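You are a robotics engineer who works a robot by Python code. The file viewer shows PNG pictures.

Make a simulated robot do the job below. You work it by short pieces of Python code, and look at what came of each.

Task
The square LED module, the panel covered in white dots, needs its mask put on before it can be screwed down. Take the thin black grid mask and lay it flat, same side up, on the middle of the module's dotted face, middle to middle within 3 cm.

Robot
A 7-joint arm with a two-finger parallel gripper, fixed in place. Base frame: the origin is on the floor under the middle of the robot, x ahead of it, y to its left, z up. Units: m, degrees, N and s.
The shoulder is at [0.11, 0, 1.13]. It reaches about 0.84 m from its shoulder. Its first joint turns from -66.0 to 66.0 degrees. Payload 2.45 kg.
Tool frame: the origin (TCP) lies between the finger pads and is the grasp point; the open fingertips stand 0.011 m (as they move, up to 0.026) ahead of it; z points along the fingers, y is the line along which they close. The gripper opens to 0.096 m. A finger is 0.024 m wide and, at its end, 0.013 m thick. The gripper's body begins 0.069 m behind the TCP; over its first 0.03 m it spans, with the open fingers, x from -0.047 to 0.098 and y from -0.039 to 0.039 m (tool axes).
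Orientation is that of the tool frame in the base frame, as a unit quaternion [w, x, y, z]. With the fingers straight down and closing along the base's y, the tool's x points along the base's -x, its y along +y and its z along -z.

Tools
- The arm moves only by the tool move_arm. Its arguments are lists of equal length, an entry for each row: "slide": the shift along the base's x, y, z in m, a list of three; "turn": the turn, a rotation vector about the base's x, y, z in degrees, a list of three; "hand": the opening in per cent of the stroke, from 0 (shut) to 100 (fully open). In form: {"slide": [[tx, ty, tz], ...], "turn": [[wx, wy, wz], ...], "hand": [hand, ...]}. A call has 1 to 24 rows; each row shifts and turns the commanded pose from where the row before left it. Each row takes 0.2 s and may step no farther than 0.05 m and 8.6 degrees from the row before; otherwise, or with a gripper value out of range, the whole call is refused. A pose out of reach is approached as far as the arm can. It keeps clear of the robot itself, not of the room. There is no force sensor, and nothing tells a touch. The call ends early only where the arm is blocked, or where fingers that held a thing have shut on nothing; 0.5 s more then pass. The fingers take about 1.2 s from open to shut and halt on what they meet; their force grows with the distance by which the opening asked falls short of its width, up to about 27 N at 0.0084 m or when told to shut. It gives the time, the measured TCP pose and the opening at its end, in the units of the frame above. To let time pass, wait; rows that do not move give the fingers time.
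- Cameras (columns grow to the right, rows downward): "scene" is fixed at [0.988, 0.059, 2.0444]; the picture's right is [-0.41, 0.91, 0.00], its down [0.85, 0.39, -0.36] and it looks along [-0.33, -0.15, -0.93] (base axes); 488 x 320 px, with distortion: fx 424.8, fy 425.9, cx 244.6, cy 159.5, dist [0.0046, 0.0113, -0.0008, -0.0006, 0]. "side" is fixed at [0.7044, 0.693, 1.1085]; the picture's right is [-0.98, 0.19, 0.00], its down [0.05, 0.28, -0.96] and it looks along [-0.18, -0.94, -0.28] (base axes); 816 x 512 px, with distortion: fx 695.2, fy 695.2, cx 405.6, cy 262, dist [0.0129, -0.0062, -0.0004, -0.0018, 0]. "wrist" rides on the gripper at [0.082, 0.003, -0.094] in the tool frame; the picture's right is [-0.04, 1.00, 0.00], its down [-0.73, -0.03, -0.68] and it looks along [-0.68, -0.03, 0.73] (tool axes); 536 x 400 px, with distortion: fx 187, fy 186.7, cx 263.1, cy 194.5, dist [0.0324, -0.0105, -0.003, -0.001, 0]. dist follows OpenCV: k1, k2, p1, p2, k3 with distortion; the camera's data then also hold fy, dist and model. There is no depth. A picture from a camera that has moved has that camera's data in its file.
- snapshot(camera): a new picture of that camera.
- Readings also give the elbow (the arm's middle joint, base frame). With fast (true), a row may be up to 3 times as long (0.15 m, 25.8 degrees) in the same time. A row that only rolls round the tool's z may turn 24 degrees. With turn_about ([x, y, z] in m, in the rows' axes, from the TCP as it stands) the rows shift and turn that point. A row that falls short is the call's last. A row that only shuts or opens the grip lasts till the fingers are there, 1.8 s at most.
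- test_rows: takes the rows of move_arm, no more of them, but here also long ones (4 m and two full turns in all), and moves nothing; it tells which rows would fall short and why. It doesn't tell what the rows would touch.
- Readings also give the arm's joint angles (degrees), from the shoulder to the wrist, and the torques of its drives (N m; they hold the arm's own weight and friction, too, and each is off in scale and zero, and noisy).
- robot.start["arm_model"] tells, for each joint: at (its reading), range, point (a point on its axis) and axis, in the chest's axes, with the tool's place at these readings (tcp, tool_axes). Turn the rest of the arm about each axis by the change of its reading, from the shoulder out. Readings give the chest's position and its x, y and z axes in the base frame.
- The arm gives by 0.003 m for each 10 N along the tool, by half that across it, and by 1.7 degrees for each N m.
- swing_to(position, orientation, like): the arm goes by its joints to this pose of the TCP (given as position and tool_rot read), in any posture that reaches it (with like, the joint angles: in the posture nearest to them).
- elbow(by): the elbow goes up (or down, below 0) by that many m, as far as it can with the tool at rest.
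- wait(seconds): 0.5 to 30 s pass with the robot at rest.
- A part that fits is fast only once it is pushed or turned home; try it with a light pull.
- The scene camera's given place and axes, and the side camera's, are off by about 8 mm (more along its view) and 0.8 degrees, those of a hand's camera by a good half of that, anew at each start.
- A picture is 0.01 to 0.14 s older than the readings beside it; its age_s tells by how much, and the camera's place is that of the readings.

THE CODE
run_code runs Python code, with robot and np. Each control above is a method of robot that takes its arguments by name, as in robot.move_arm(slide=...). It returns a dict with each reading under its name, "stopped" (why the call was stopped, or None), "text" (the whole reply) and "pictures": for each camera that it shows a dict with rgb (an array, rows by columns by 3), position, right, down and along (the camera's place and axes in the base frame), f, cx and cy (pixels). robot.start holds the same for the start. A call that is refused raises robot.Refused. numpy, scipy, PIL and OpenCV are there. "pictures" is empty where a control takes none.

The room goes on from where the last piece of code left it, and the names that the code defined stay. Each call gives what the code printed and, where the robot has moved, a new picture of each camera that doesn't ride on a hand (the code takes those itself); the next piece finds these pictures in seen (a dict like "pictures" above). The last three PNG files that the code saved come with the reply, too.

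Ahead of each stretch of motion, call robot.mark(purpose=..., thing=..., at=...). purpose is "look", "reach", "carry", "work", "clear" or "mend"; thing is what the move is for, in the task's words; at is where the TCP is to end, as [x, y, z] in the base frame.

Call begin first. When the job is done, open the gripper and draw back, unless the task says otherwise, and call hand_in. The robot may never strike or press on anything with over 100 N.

Request:
begin()

```text
The code runs in /workdir/runs/start0.
clock: 0.0
position: [0.3724, -0.0825, 1.0544]
tool_rot: [0.001, 0.0, 1.0, 0.0]
width: 0.0961
joint angles: [16.9, 1.5, -0.7, 131.0, 0.0, 47.5, -17.6]
joint torques: [0.32, -4.15, -0.57, -3.33, -0.07, -0.01, 0.11]
elbow: [0.1454, -0.01, 1.4536]
chest position: [0.1108, -0.001, 1.1301]
chest axes: [[1.0, 0.0, 0.0], [0.0, 1.0, 0.0], [0.0, 0.0, 1.0]]
at 0 s; pictures: scene, side
```

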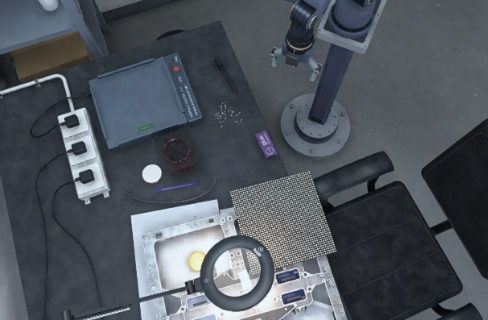

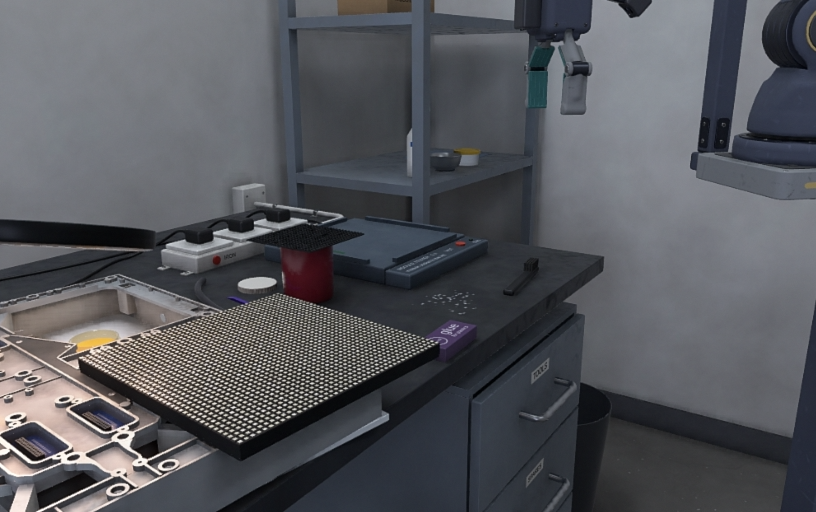

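```python
import cv2
from PIL import Image
print(robot.start.keys())
print(robot.start['arm_model'])
P=robot.start['pictures']
for k in P:
    print(k,{a:b for a,b in P[k].items() if a!='rgb'})
def save(img,name,box=None,s=4):
    im=Image.fromarray(img)
    if box: im=im.crop(box)
    im=im.resize((im.width*s,im.height*s),Image.BICUBIC); im.save(name)
save(P['scene']['rgb'],'a.png',(110,100,360,320),5)
save(P['side']['rgb'],'b.png',(220,190,400,320),7)
w=robot.snapshot(camera='wrist')
print({a:b for a,b in w['pictures']['wrist'].items() if a!='rgb'})
save(w['pictures']['wrist']['rgb'],'c.png',None,2)
```

```text
dict_keys(['stopped', 'text', 'clock', 'position', 'tool_rot', 'width', 'joint angles', 'joint torques', 'elbow', 'chest position', 'chest axes', 'pictures', 'arm_model'])
{'at': [16.9, 1.52, -0.65, 131.02, 0.02, 47.46, -17.56], 'range': [[-64.0, 64.0], [-84.0, 118.0], [-147.0, 147.0], [2.0, 147.0], [-164.0, 164.0], [-115.0, 115.0], [-172.0, 172.0]], 'point': [[0.0, 0.0, -0.116], [0.0, 0.0, 0.0], [0.0025, -0.0007, 0.0967], [0.0347, -0.0109, 0.3215], [0.1195, -0.0377, 0.2776], [0.2617, -0.0827, 0.1408], [0.2617, -0.0827, 0.0758]], 'axis': [[0.0, 0.0, -1.0], [0.2907, 0.9568, 0.0], [0.0255, -0.0077, 0.9996], [0.3015, 0.9535, -0.0003], [0.7024, -0.2224, -0.6761], [0.3018, 0.9534, -0.0001], [-0.0001, 0.0, -1.0]], 'slides': [False, False, False, False, False, False, False], 'tcp': [0.2616, -0.0827, -0.0758], 'tool_axes': [[-1.0, 0.0, 0.0001], [0.0, 1.0, 0.0], [-0.0001, 0.0, -1.0]]}
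scene {'position': array([0.988 , 0.059 , 2.0444]), 'right': array([-0.415 ,  0.9098,  0.    ]), 'down': array([ 0.8493,  0.3874, -0.3585]), 'along': array([-0.3262, -0.1488, -0.9335]), 'f': 424.8, 'cx': 244.6, 'cy': 159.5, 'fy': 425.9, 'dist': array([ 0.0046,  0.0113, -0.0008, -0.0006,  0.    ]), 'model': 'radial', 'age_s': 0.09}
wrist {'position': array([ 0.2893, -0.079 ,  1.1473]), 'right': array([3.990e-02, 9.992e-01, 8.000e-04]), 'down': array([ 0.7338, -0.0298,  0.6786]), 'along': array([ 0.6781, -0.0265, -0.7344]), 'f': 187.0, 'cx': 263.1, 'cy': 194.5, 'fy': 186.7, 'dist': array([ 0.0324, -0.0105, -0.003 , -0.001 ,  0.    ]), 'model': 'radial', 'age_s': 0.094}
side {'position': array([0.7044, 0.693 , 1.1085]), 'right': array([-0.9814,  0.1921,  0.    ]), 'down': array([ 0.0542,  0.2766, -0.9595]), 'along': array([-0.1843, -0.9416, -0.2818]), 'f': 695.2, 'cx': 405.6, 'cy': 262.0, 'fy': 695.2, 'dist': array([ 0.0129, -0.0062, -0.0004, -0.0018,  0.    ]), 'model': 'radial', 'age_s': 0.067}
{'position': array([ 0.2893, -0.079 ,  1.1473]), 'right': array([3.990e-02, 9.992e-01, 8.000e-04]), 'down': array([ 0.7338, -0.0298,  0.6786]), 'along': array([ 0.6781, -0.0265, -0.7344]), 'f': 187.0, 'cx': 263.1, 'cy': 194.5, 'fy': 186.7, 'dist': array([ 0.0324, -0.0105, -0.003 , -0.001 ,  0.    ]), 'model': 'radial', 'age_s': 0.094}
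at 0 s; pictures: a.png, b.png, c.png
```

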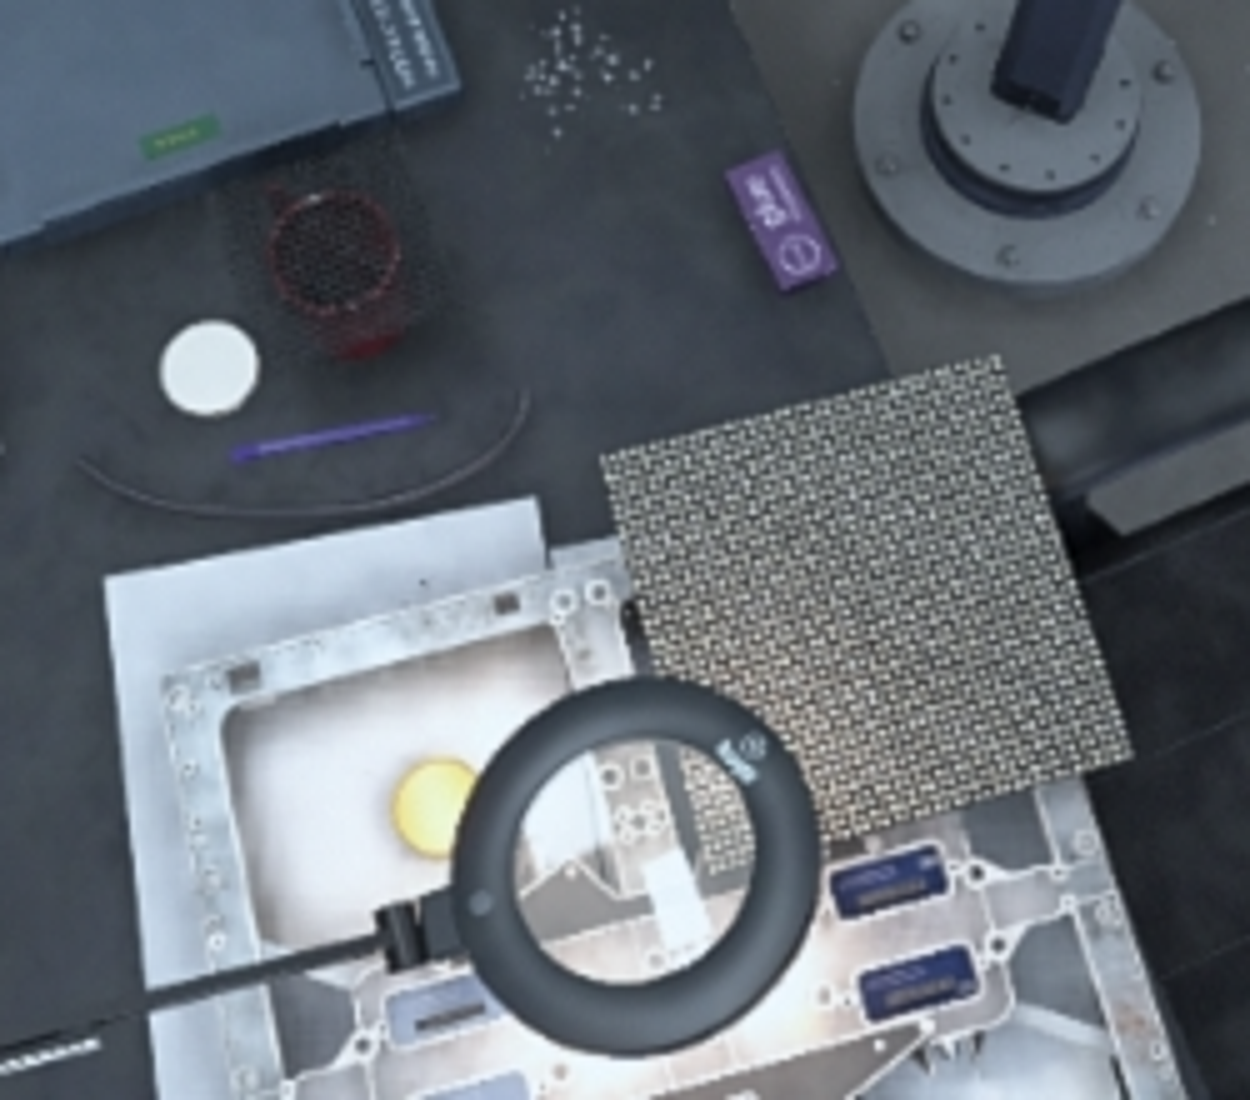

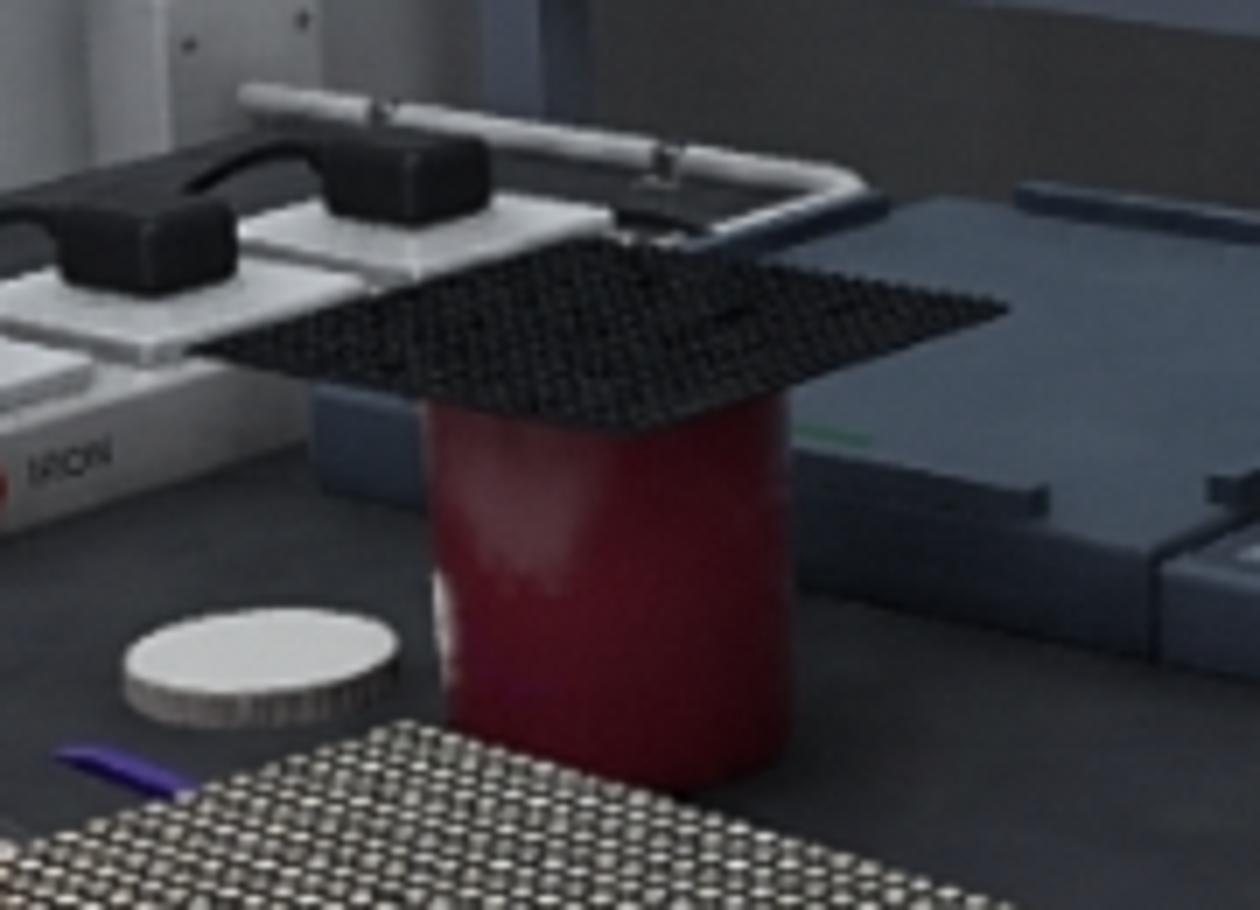

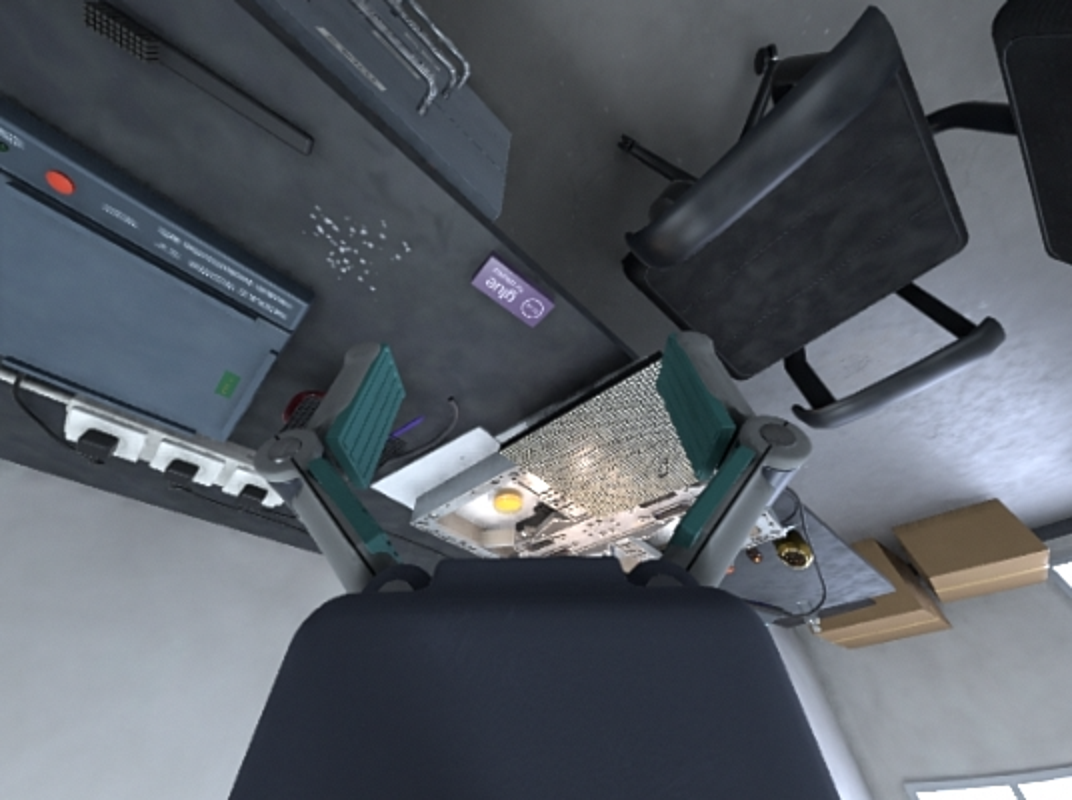

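```python
def K(c): return np.array([[c['f'],0,c['cx']],[0,c.get('fy',c['f']),c['cy']],[0,0,1.]])
def Rm(c):
    R=np.array([c['right'],c['down'],c['along']],float)
    u,s,vt=np.linalg.svd(R); return u@vt
def ray(c,uv):
    p=cv2.undistortPoints(np.array([[uv]],float),K(c),np.array(c['dist'],float))[0,0]
    d=Rm(c).T@np.array([p[0],p[1],1]); return np.array(c['position'],float),d/np.linalg.norm(d)
def proj(c,X):
    X=np.atleast_2d(np.array(X,float)); Y=(X-c['position'])@Rm(c).T
    return cv2.projectPoints(Y,np.zeros(3),np.zeros(3),K(c),np.array(c['dist'],float))[0][:,0]
def tri(obs):
    A=np.zeros((3,3));b=np.zeros(3);rs=[]
    for c,uv in obs:
        o,d=ray(c,uv);M=np.eye(3)-np.outer(d,d);A+=M;b+=M@o;rs.append((o,M))
    X=np.linalg.solve(A,b); return X.round(4),[round(float(np.linalg.norm(M@(X-o))),4) for o,M in rs]
def onz(c,uv,z):
    o,d=ray(c,uv); return o+d*(z-o[2])/d[2]
W0=w['pictures']['wrist'];S0=P['scene'];D0=P['side']
def crop(img,name,box,s,gamma=1.0,gain=1.0,grid=10):
    im=img[box[1]:box[3],box[0]:box[2]].astype(float)/255
    im=np.clip(im*gain,0,1)**gamma
    im=cv2.resize((im*255).astype(np.uint8),None,fx=s,fy=s,interpolation=cv2.INTER_CUBIC)
    if grid:
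        for x in range(-(-box[0]//grid)*grid,box[2],grid):
            X=int((x-box[0]+.5)*s); cv2.line(im,(X,0),(X,8),(255,255,0),1); cv2.putText(im,str(x),(X-12,20),0,.4,(255,255,0))
        for y in range(-(-box[1]//grid)*grid,box[3],grid):
            Y=int((y-box[1]+.5)*s); cv2.line(im,(0,Y),(8,Y),(255,255,0),1); cv2.putText(im,str(y),(10,Y+4),0,.4,(255,255,0))
    Image.fromarray(im).save(name); return im
ims=[robot.snapshot(camera='scene')['pictures']['scene']['rgb'].astype(float) for i in range(4)]
print(np.abs(ims[0]-ims[1]).mean())
av=np.mean(ims,0).astype(np.uint8)
crop(av,'a.png',(140,115,220,190),13,gain=2.3)
crop(W0['rgb'],'b.png',(110,150,250,270),8,gain=2.0)
crop(D0['rgb'],'c.png',(0,180,500,512),2.5,gamma=.8,grid=20)
```

```text
0.8026105703551912
at 0 s; pictures: a.png, b.png, c.png
```

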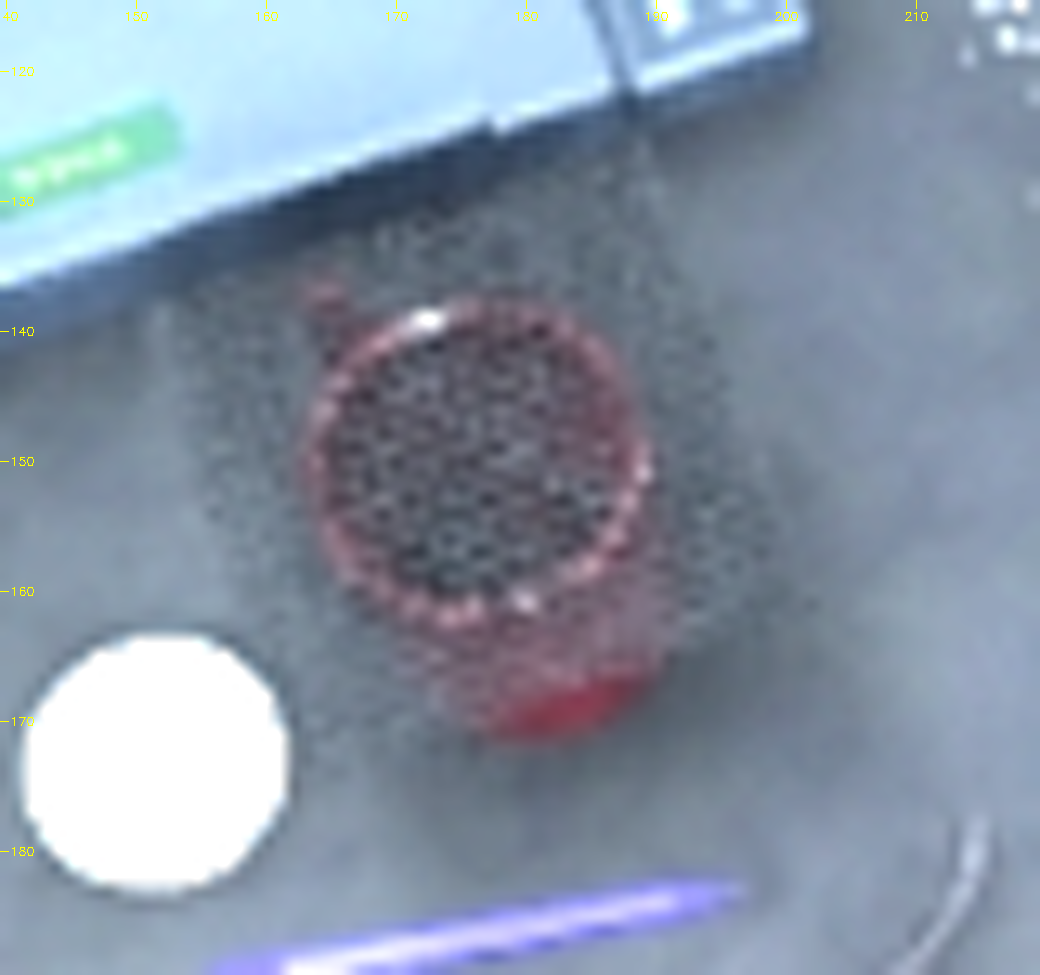

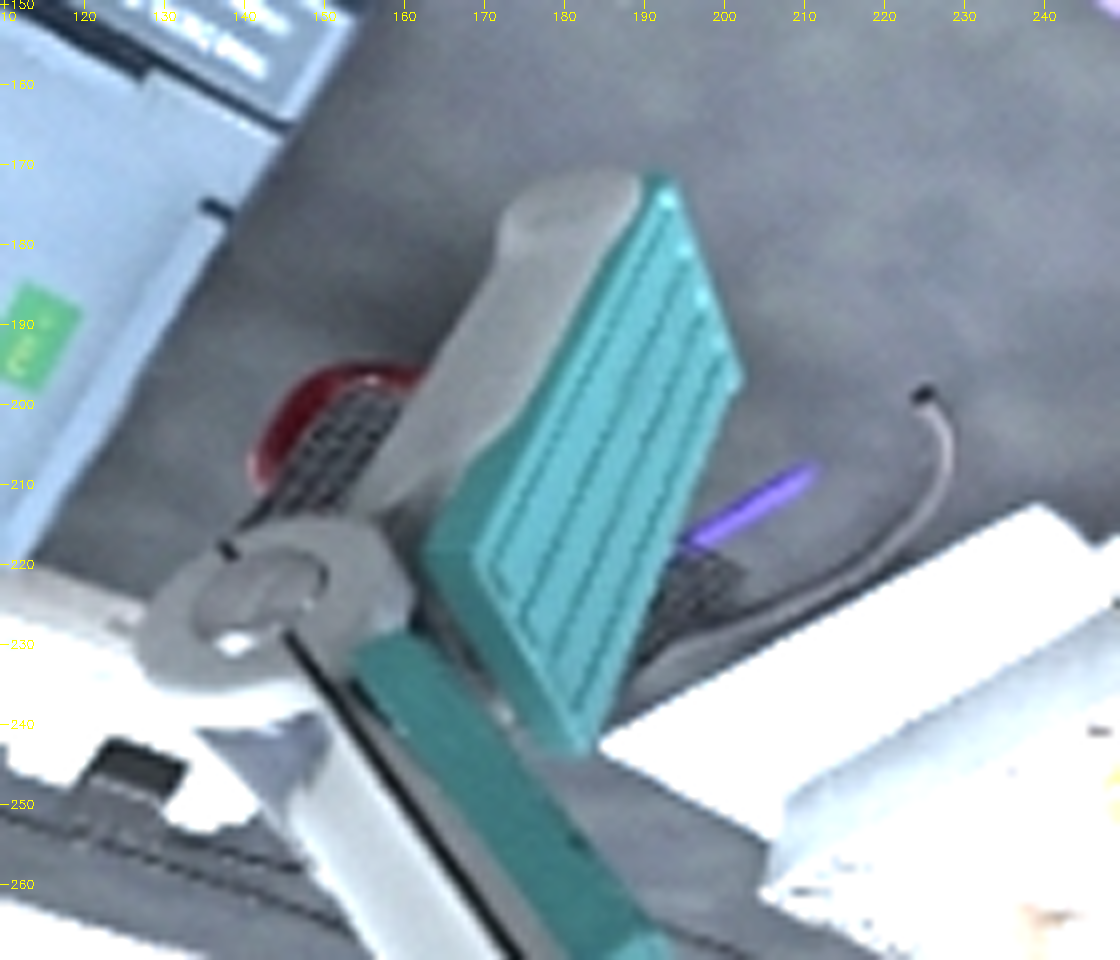

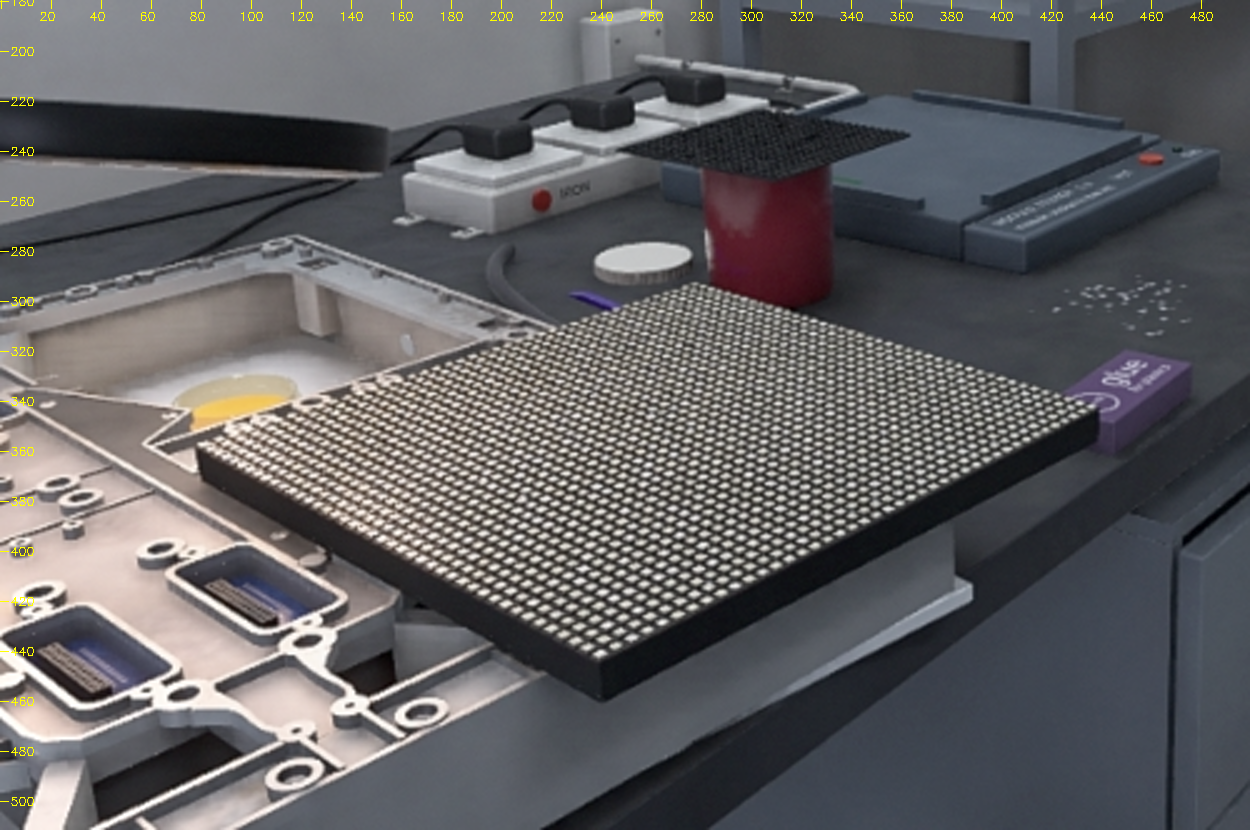

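```python
pts={
'A':[(S0,(229.8,190.9)),(D0,(277.5,292.5))],
'B':[(S0,(309.3,170.1)),(D0,(439,342))],
'C':[(S0,(336.3,250.9)),(D0,(240.5,444))],
'D':[(S0,(251.9,274.5)),(D0,(78,358.5))],
'lid':[(S0,(151.4,173.1)),(D0,(256.9,282.5))],
'red':[(S0,(177,69.5)),(D0,(460,243)),(W0,(29.7,90.7))],
'mugtop':[(S0,(176,150)),(D0,(306.5,237.5))],
'm_near':[(S0,(201,161.5)),(D0,(310.5,251.7)),(W0,(203,221))],
'm_right':[(S0,(188,123.5)),(D0,(363.8,233.3))],
'm_left':[(S0,(162.5,174)),(D0,(246.5,239.3))],
'm_far':[(S0,(151,135.5)),(D0,(304,223.5))],
}
for k,v in pts.items(): print(k,tri(v))
crop(av,'a.png',(150,30,330,170),7,gain=1.2)
crop(D0['rgb'],'b.png',(380,220,620,380),5,gain=1.5)
crop(W0['rgb'],'c.png',(0,0,340,280),4,gain=1.2,grid=20)
```

```text
A (array([ 0.6894, -0.1303,  0.8363]), [0.0144, 0.0144])
B (array([0.5316, 0.0572, 0.8364]), [0.0146, 0.0146])
C (array([0.723 , 0.2176, 0.8361]), [0.0141, 0.0141])
D (array([0.8792, 0.0299, 0.8351]), [0.0138, 0.0138])
lid (array([ 0.7209, -0.3923,  0.7671]), [0.0139, 0.0139])
red (array([ 0.3634, -0.4833,  0.7906]), [0.0161, 0.0109, 0.0067])
mugtop (array([ 0.6434, -0.3311,  0.8529]), [0.0129, 0.0129])
m_near (array([ 0.6443, -0.2433,  0.8537]), [0.0121, 0.0113, 0.0027])
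m_right (array([ 0.5533, -0.3385,  0.8547]), [0.0156, 0.0156])
m_left (array([ 0.7296, -0.33  ,  0.8548]), [0.0144, 0.0144])
m_far (array([ 0.6381, -0.4213,  0.8551]), [0.0173, 0.0173])
at 0 s; pictures: a.png, b.png, c.png
```

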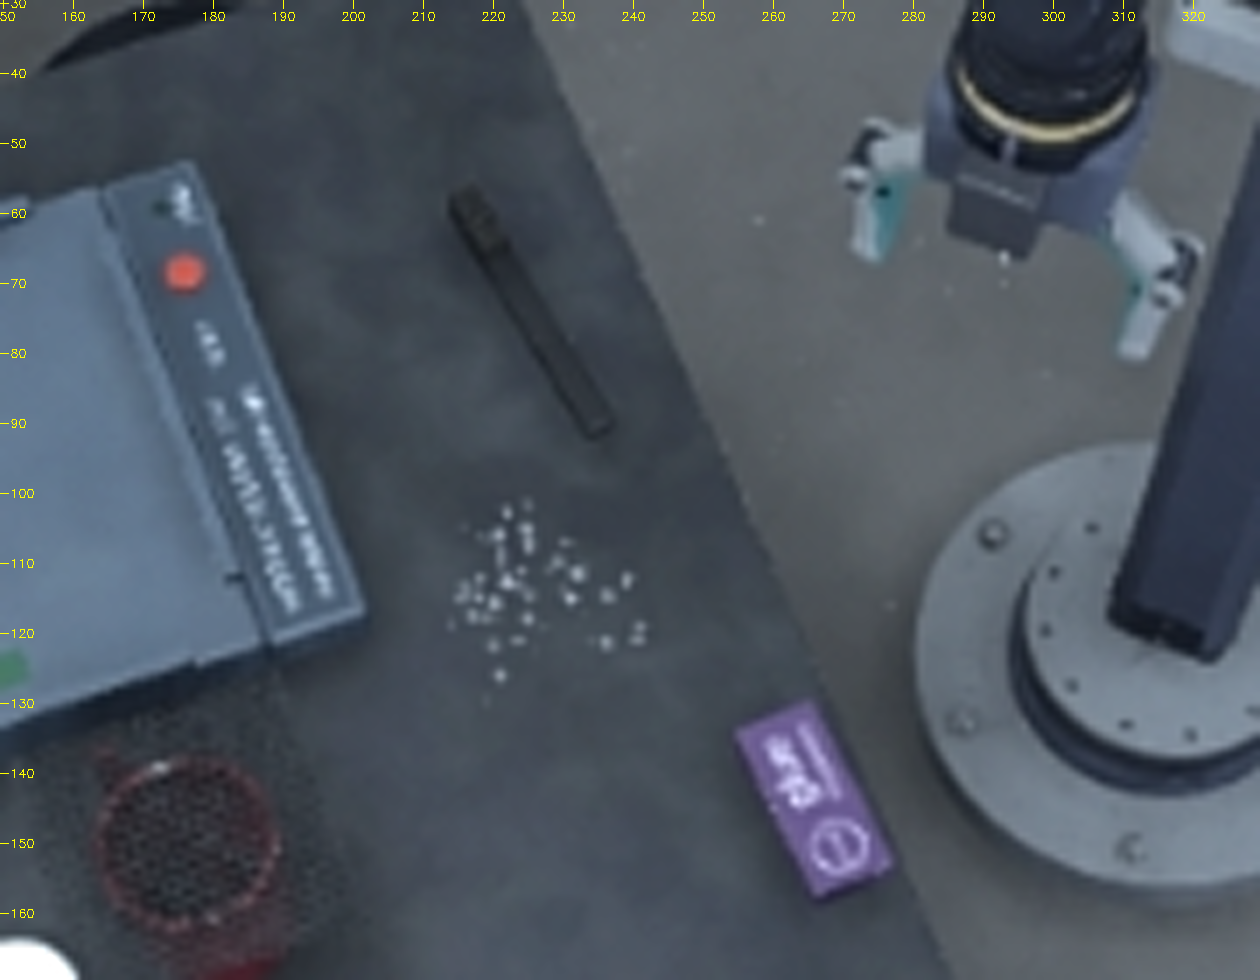

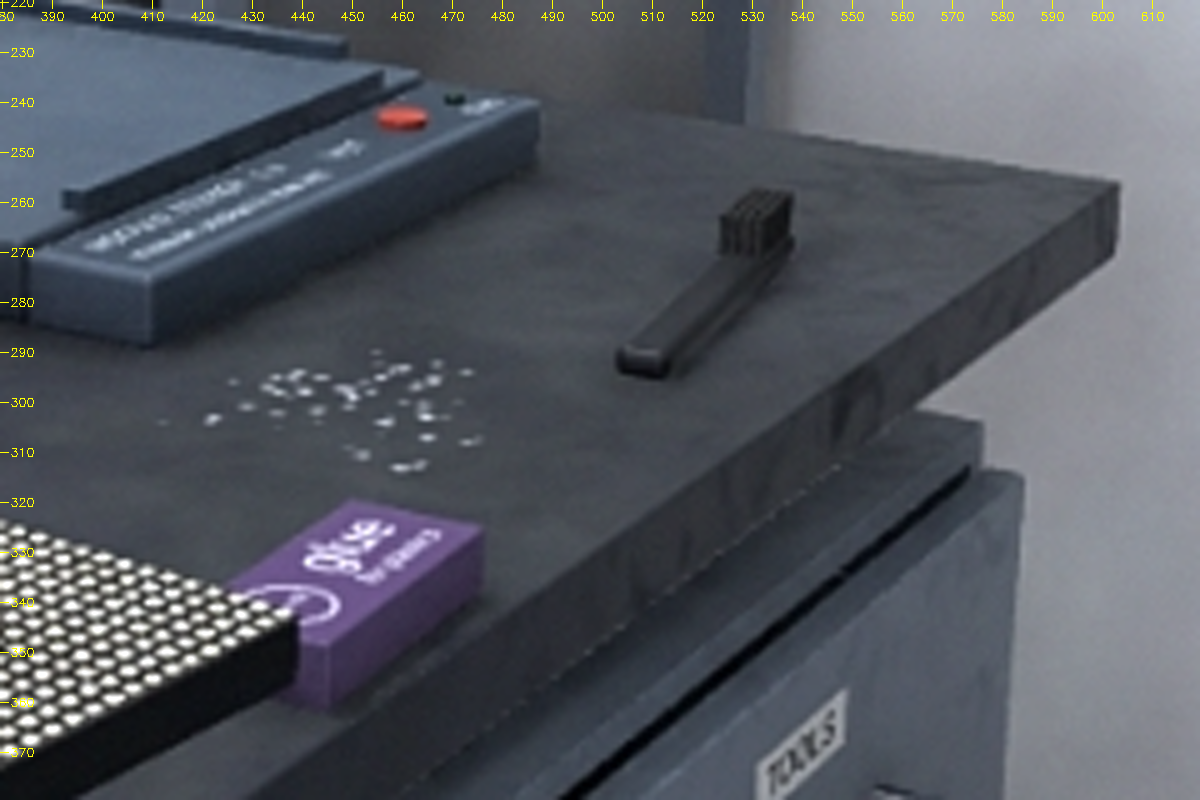

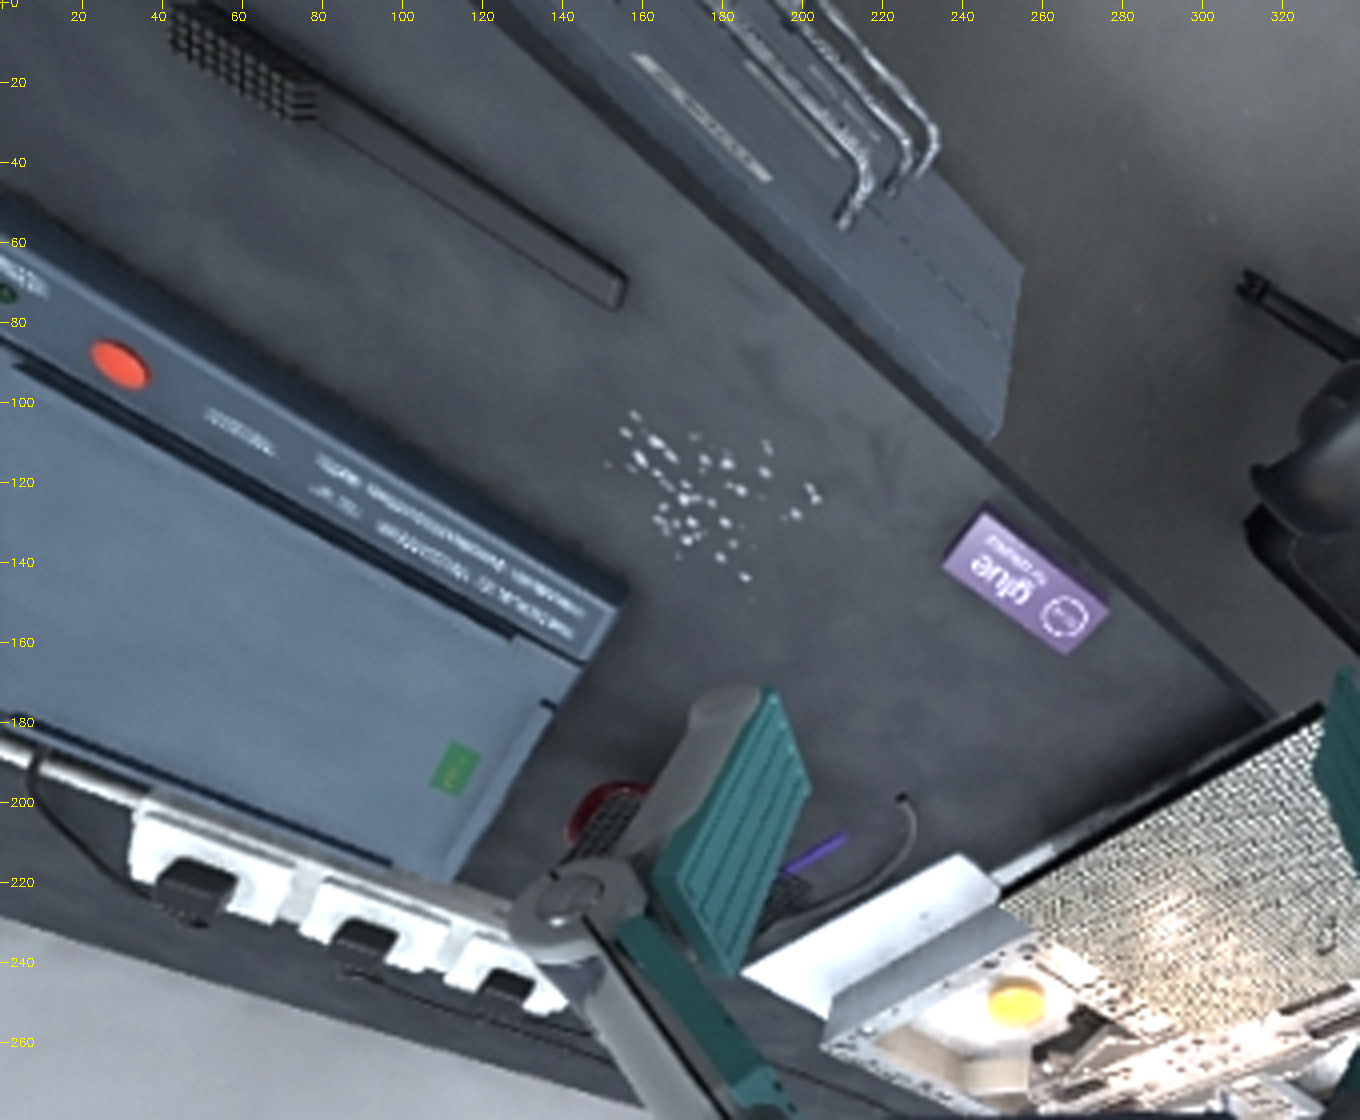

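```python
crop(D0['rgb'],'a.png',(500,10,620,130),9,gain=1.3)
crop(av,'b.png',(260,35,330,95),15,gain=1.3,grid=5)
crop(W0['rgb'],'c.png',(160,150,400,290),6,gain=1.0,grid=10)
T=np.array(robot.start['position'])
for c in (S0,D0,W0):
    print([proj(c,T+np.array([dx,dy,-.011])).round(1).tolist() for dy in(-.048,.048) for dx in (-.012,.012)])
print(proj(S0,[0,0,0]))
```

```text
[[[276.6, 69.1]], [[273.2, 76.0]], [[309.2, 81.7]], [[306.0, 88.8]]]
[[[551.1, 112.7]], [[532.6, 113.0]], [[584.9, 119.2]], [[564.5, 119.6]]]
[[[190.2, 169.3]], [[200.0, 195.5]], [[335.0, 164.5]], [[327.8, 191.7]]]
[[312.18936044 134.95266367]]
at 0 s; pictures: a.png, b.png, c.png
```

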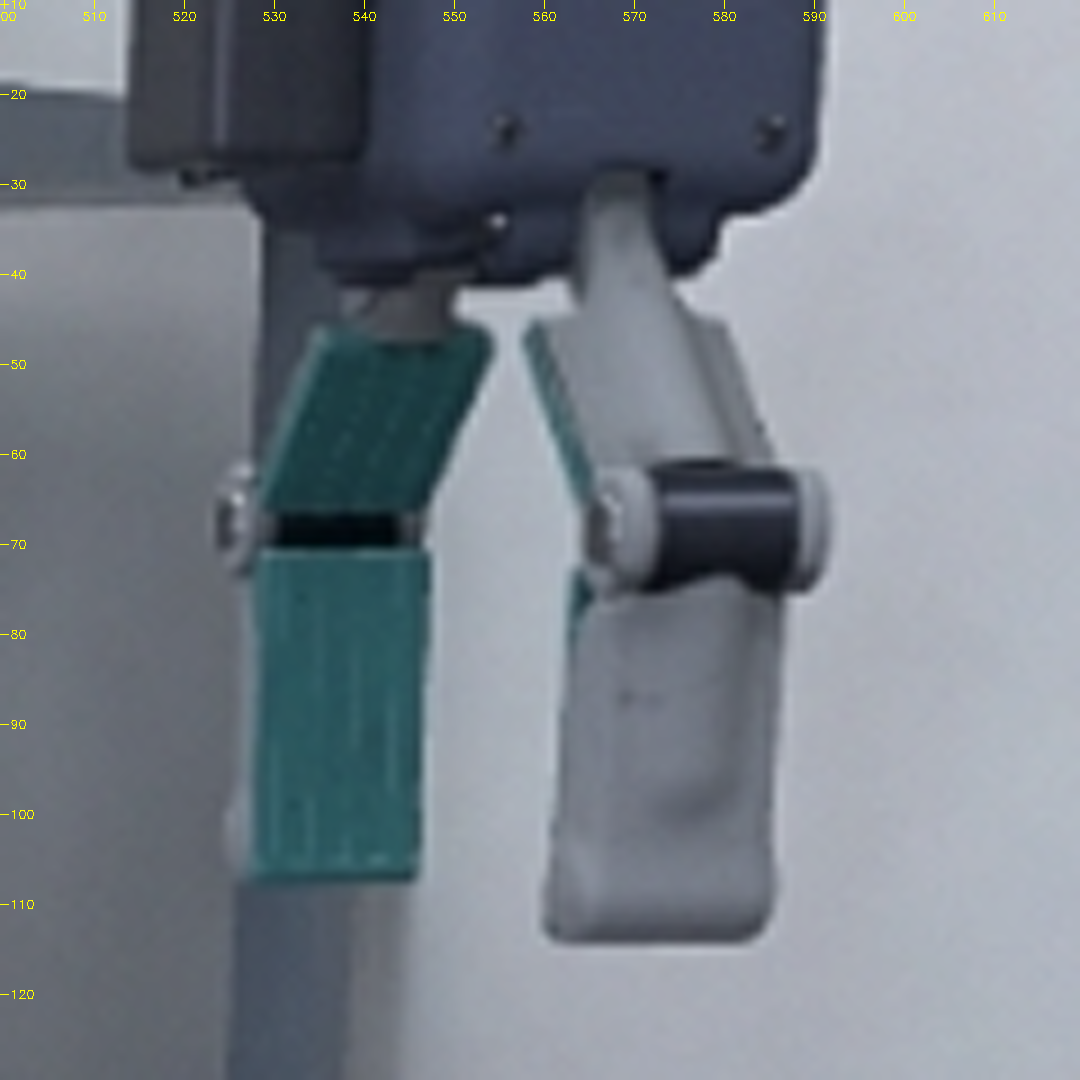

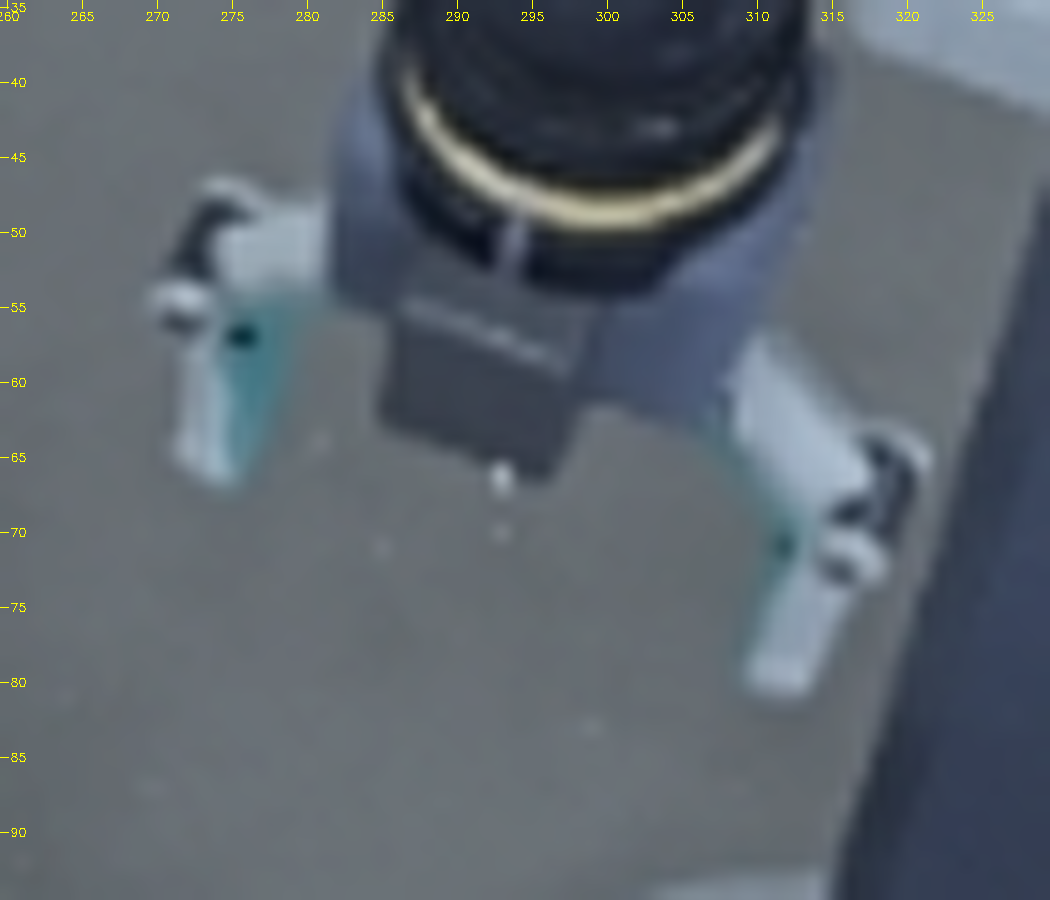

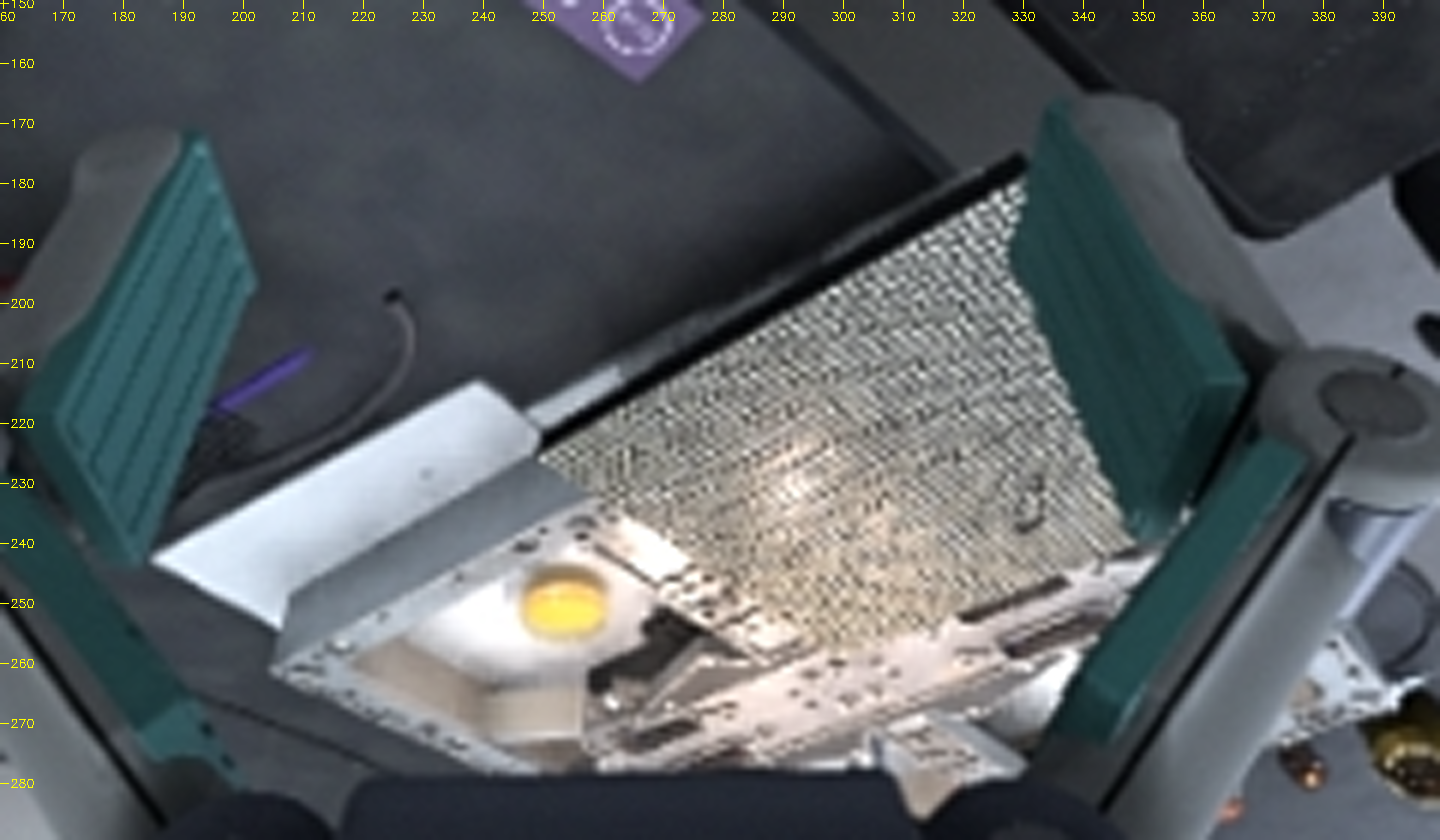

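```python
from scipy.optimize import least_squares
from scipy.spatial.transform import Rotation as Ro
def q2R(q): return Ro.from_quat([q[1],q[2],q[3],q[0]]).as_matrix()
def R2q(R): q=Ro.from_matrix(R).as_quat(); return [q[3],q[0],q[1],q[2]]
def corr(c,p):
    R=Rm(c); d=dict(c); d['position']=np.array(c['position'])+R.T@p[:3]
    R2=Ro.from_rotvec(p[3:6]).as_matrix()@R
    d['right'],d['down'],d['along']=R2; return d
views={'S':(S0,0),'D':(D0,1),'W0':(W0,2)}
obs={
'A':{'S':(229.8,190.9),'D':(277.5,292.5),'W0':(249.3,224.7)},
'B':{'S':(309.3,170.1),'D':(439,342)},
'C':{'S':(336.3,250.9),'D':(240.5,444)},
'Dd':{'S':(251.9,274.5),'D':(78,358.5)},
'lid':{'S':(151.4,173.1),'D':(256.9,282.5)},
'red':{'S':(175.8,68.4),'D':(460,242.8),'W0':(29.6,90.7)},
'g1':{'S':(254.5,134.3),'D':(449.7,319.6),'W0':(235.2,141)},
'g2':{'S':(265.3,129.6),'D':(476,324.8),'W0':(245.8,127.3)},
'g3':{'S':(277,152.8),'D':(445.3,348.3),'W0':(276.8,152)},
'g4':{'S':(265.9,157.6),'W0':(265.8,163.2)},
'scr':{'S':(221,126),'D':(422,303.3),'W0':(185.8,143.7)},
'scr2':{'S':(236,121.2),'D':(452,310.7),'W0':(198.5,127.8)},
'scr3':{'S':(231,114.9),'D':(456.4,303.9),'W0':(184.8,121.9)},
'tcorner':{'S':(201.3,116.7),'D':(409,275),'W0':(153.5,152)},
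'brush':{'S':(235.3,91.3),'D':(508,291),'W0':(153.5,72.7)},
'paper1':{'S':(130.4,215.1),'W0':(184.5,242.7)},
'paper2':{'S':(216.7,198.7),'W0':(239.2,212.7)},
'm_near':{'S':(201,161.5),'D':(310.5,251.7),'W0':(203,221)},
'm_right':{'S':(188,123.5),'D':(363.8,233.3)},
'm_left':{'S':(162.5,174),'D':(246.5,239.3)},
'm_far':{'S':(151,135.5),'D':(304,223.5)},
'mugtop':{'S':(176,150),'D':(306.5,237.5)},
}
sig={'m_near':1.5,'m_right':1.5,'m_left':1.5,'m_far':2,'mugtop':1.5}
Rt=q2R(robot.start['tool_rot'])
anch=[('D',T+[-.012,-.048,-.011],(546,107.5),1),('D',T+[.012,-.048,-.011],(527.5,107.7),1),
('S',T+[.012,-.048,-.011],(275.3,67.3),.7),('S',T+[.012,.048,-.011],(309.2,80.3),.7),
('W0',T+[-.012,-.048,-.011],(193,171.5),1.5),('W0',T+[.012,-.048,-.011],(202.3,197),1.5),
('W0',T+[-.012,.048,-.011],(334.3,166.7),1.5),('W0',T+[.012,.048,-.011],(327.5,193),1.5)]
level=[['A','B','C','Dd'],['m_near','m_right','m_left','m_far'],['scr','scr2','scr3','paper1','paper2'],['g1','g2','g3','g4']]
def BA(verbose=True):
    global CP,X,CAM
    names=list(obs)
    x0=np.concatenate([np.zeros(18)]+[tri([(views[v][0],uv) for v,uv in obs[n].items()])[0] for n in names])
    def res(x,det=False):
        cp=x[:18].reshape(3,6); Xs=dict(zip(names,x[18:].reshape(-1,3)))
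        cs={v:corr(c,cp[i]) for v,(c,i) in views.items()}
        r=[]
        for i in range(3):
            s=.55 if i==2 else 1
            r+=list(cp[i,:3]/(np.array([.005,.005,.009])*s))+list(cp[i,3:]/(np.radians(.55)*s))
        for n in names:
            for v,uv in obs[n].items():
                e=proj(cs[v],Xs[n])[0]-uv; r+=list(e/sig.get((n,v),sig.get(n,.5)))
                if det and np.abs(e).max()>.8: print(' res',n,v,e.round(1))
        for v,Xa,uv,s in anch:
            e=proj(cs[v],Xa)[0]-uv; r+=list(e/s)
            if det: print(' anch',v,e.round(1))
        for L in level:
            z=np.array([Xs[n][2] for n in L]); r+=list((z-z.mean())/.001)
        return (cp,Xs,cs) if det else np.array(r)
    s=least_squares(res,x0,loss='soft_l1',f_scale=2,x_scale=.01)
    CP,X,CAM=res(s.x,True)
    cov=np.linalg.inv(s.jac.T@s.jac); sd=np.sqrt(np.diag(cov))[18:].reshape(-1,3)
    print((CP[:,:3]*1000).round(1),np.degrees(CP[:,3:]).round(2))
    for n,d in zip(names,sd): print(n,X[n].round(4),(d*1000).round(1))
BA()
for a,b in [('A','B'),('B','C'),('C','Dd'),('Dd','A'),('m_near','m_right'),('m_right','m_far'),('m_far','m_left'),('m_left','m_near')]:
    d=X[b]-X[a]; print(a,b,np.linalg.norm(d).round(4),np.degrees(np.arctan2(d[1],d[0])).round(1))
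```

```text
res A W0 [0.1 1.1]
 res brush S [ 0.2 -0.8]
 res paper1 W0 [ 0.2 -1. ]
 res paper2 W0 [ 0.1 -0.9]
 res m_near S [ 0.7 -1. ]
 res m_right S [-0.3  1. ]
 res m_far S [-0.7  1.9]
 res m_far D [ 0.9 -0.3]
 anch D [ 0.1 -0.2]
 anch D [ 0.1 -0.1]
 anch S [0.1 0.4]
 anch S [-0.7  0. ]
 anch W0 [ 0.  -0.3]
 anch W0 [-0.1 -0.2]
 anch W0 [ 0.1 -0.1]
 anch W0 [-0.1  0.1]
[[-4.6  3.7  3.5]
 [ 3.9  4.7  5. ]
 [-0.9  0.2 -2.9]] [[ 0.82  0.14 -0.46]
 [ 0.01 -0.15 -0.25]
 [-0.48 -0.07  0.03]]
A [ 0.6962 -0.1329  0.8263] [2.2 1.9 2. ]
B [0.5403 0.0591 0.827 ] [1.6 2.1 1.9]
C [0.7313 0.2155 0.8266] [2.6 2.7 2.1]
Dd [0.8878 0.0247 0.8262] [3.3 2.6 2.2]
lid [ 0.7269 -0.3949  0.7579] [2.8 3.3 2.8]
red [ 0.3647 -0.4901  0.779 ] [1.8 3.6 2.7]
g1 [ 0.4741 -0.1474  0.7679] [1.4 1.5 2.1]
g2 [ 0.4452 -0.1216  0.768 ] [1.3 1.4 2.1]
g3 [ 0.5037 -0.0562  0.768 ] [1.4 1.5 2.1]
g4 [ 0.5336 -0.0822  0.7677] [1.8 1.6 2.3]
scr [ 0.4856 -0.2641  0.751 ] [1.6 2.  2.3]
scr2 [ 0.4497 -0.2251  0.7508] [1.4 1.8 2.3]
scr3 [ 0.4362 -0.2503  0.7512] [1.4 1.9 2.3]
tcorner [ 0.4916 -0.3312  0.7746] [1.6 2.3 2.3]
brush [ 0.348 -0.274  0.757] [1.4 2.  2.4]
paper1 [ 0.8732 -0.3916  0.7522] [3.7 3.3 2.6]
paper2 [ 0.7184 -0.1706  0.7523] [2.8 2.2 2.6]
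m_near [ 0.6488 -0.2454  0.845 ] [2.7 3.4 2.4]
m_right [ 0.5602 -0.3373  0.8449] [2.8 5.2 2.5]
m_left [ 0.7357 -0.333   0.8451] [3.2 5.  2.5]
m_far [ 0.6453 -0.4221  0.845 ] [3.8 6.9 2.6]
mugtop [ 0.6486 -0.3319  0.8437] [2.9 5.6 3.4]
A B 0.2473 129.1
B C 0.2469 39.3
C Dd 0.2467 -50.6
Dd A 0.2482 -140.6
m_near m_right 0.1276 -134.0
m_right m_far 0.1202 -44.9
m_far m_left 0.127 44.6
m_left m_near 0.1234 134.8
at 0 s; pictures: none, as the robot has not moved
```

```python
AM=robot.start['arm_model']; CH=np.array(robot.start['chest position'])
def fk(q,allp=False):
    R=np.eye(3);t=np.zeros(3);ps=[]
    for i in range(7):
        a=np.array(AM['axis'][i]);a/=np.linalg.norm(a);p=np.array(AM['point'][i])
        ps.append(R@p+t+CH)
        Ri=Ro.from_rotvec(a*np.radians(q[i]-AM['at'][i])).as_matrix()
        t=t+R@(p-Ri@p);R=R@Ri
    out=(R@np.array(AM['tcp'])+t+CH,R@np.array(AM['tool_axes']).T)
    return out+(ps,) if allp else out
def toolR(head,pitch,up=-1):
    h,p=np.radians([head,pitch])
    z=np.array([np.cos(h)*np.cos(p),np.sin(h)*np.cos(p),-np.sin(p)])
    y=up*np.array([np.cos(h)*np.sin(p),np.sin(h)*np.sin(p),np.cos(p)])
    return np.array([np.cross(y,z),y,z]).T
def rows(ps,Rs,hs):
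    sl=[(ps[i+1]-ps[i]).tolist() for i in range(len(ps)-1)]
    tu=[np.degrees(Ro.from_matrix(Rs[i+1]@Rs[i].T).as_rotvec()).tolist() for i in range(len(ps)-1)]
    print('rows',len(sl),'max',np.linalg.norm(sl,axis=1).max().round(4),np.linalg.norm(tu,axis=1).max().round(2))
    return dict(slide=sl,turn=tu,hand=[float(h) for h in hs])
def slerp(R0,R1,s): return Ro.from_rotvec(Ro.from_matrix(R1@R0.T).as_rotvec()*s).as_matrix()@R0
def ease(n,k=3):
    v=np.minimum(np.minimum(np.arange(1,n+1),np.arange(n,0,-1)),k).astype(float)
    return np.concatenate([[0],np.cumsum(v)/v.sum()])
def bez(Pts,s):
    Pts=[np.array(p,float) for p in Pts]
    while len(Pts)>1: Pts=[a*(1-s)+b*s for a,b in zip(Pts[:-1],Pts[1:])]
    return Pts[0]
MC=np.mean([X[k] for k in ['m_near','m_right','m_left','m_far']],0); MOD=np.mean([X[k] for k in ['A','B','C','Dd']],0)
print(MC,MOD)
for up in (-1,1):
    Rg=toolR(-45,0,up); d=Rg[:,2]
    pre=MC-d*(.0625+.06)+[0,0,.004]
    s=ease(18)
    ps=[bez([T,T+[.04,-.035,-.03],pre-d*.07+[0,0,.01],pre],u) for u in s]
    Rs=[slerp(Rt,Rg,u) for u in s]
    r=rows(ps,Rs,np.linspace(100,45,18))
    print(up,pre,robot.test_rows(**r)['text'])
    for head in (-50.7,39.3):
        Rp=toolR(head,25,up); hd=toolR(head,0)[:,2]
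        pl=MOD+hd*.0625-Rp[:,2]*.135
        g=MC-d*.0725
        r=rows(ps[::2]+[g,g+[0,0,.06],pl+[0,0,.03],pl],Rs[::2]+[Rg,Rg,Rp,Rp],[50]*13)
        print(up,head,pl,robot.test_rows(**r)['text'])
# lamp
for z in (.93,.95,.97,.99):
    c=onz(CAM['S'],(237,273),z); e=onz(CAM['S'],(274,273),z); rr=np.linalg.norm(e-c)
    u=proj(CAM['D'],[c+rr*np.array([np.cos(a),np.sin(a),0]) for a in np.linspace(0,6.28,90)])
    print(z,c.round(3),rr.round(3),u[u[:,0].argmax()])
```

```text
[ 0.64752058 -0.3344443   0.84499255] [0.71390932 0.04160042 0.82655982]
rows 18 max 0.0248 6.15
-1 [ 0.5609     -0.24782372  0.84899255] every row is in reach
rows 13 max 0.3797 25.63
-1 -50.7 [0.6760005  0.08791596 0.88361328] every row is in reach
rows 13 max 0.2957 87.26
-1 39.3 [0.66759379 0.0036916  0.88361328] every row is in reach
rows 18 max 0.0248 9.28
1 [ 0.5609     -0.24782372  0.84899255] every row is in reach
rows 13 max 0.3797 25.63
1 -50.7 [0.6760005  0.08791596 0.88361328] would fall short: row 11, 12, 13 (row 11: joint 1, 5 at its end (1 is at the shoulder); short by 0.012 m and 1.0 degrees; another posture of the arm reaches the last pose)
rows 13 max 0.2957 87.26
1 39.3 [0.66759379 0.0036916  0.88361328] would fall short: row 11 (row 11: joint 1, 5 at its end (1 is at the shoulder); short by 0.012 m and 1.0 degrees; another posture of the arm reaches the last pose)
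0.93 [ 0.909 -0.009  0.93 ] 0.094 [152.64260072 238.59449965]
0.95 [ 0.91  -0.008  0.95 ] 0.092 [146.90014525 218.03703595]
0.97 [ 0.912 -0.006  0.97 ] 0.09 [141.03532322 198.59717414]
0.99 [ 0.913 -0.005  0.99 ] 0.089 [135.02989839 178.71221071]
at 0 s; pictures: scene, side
```

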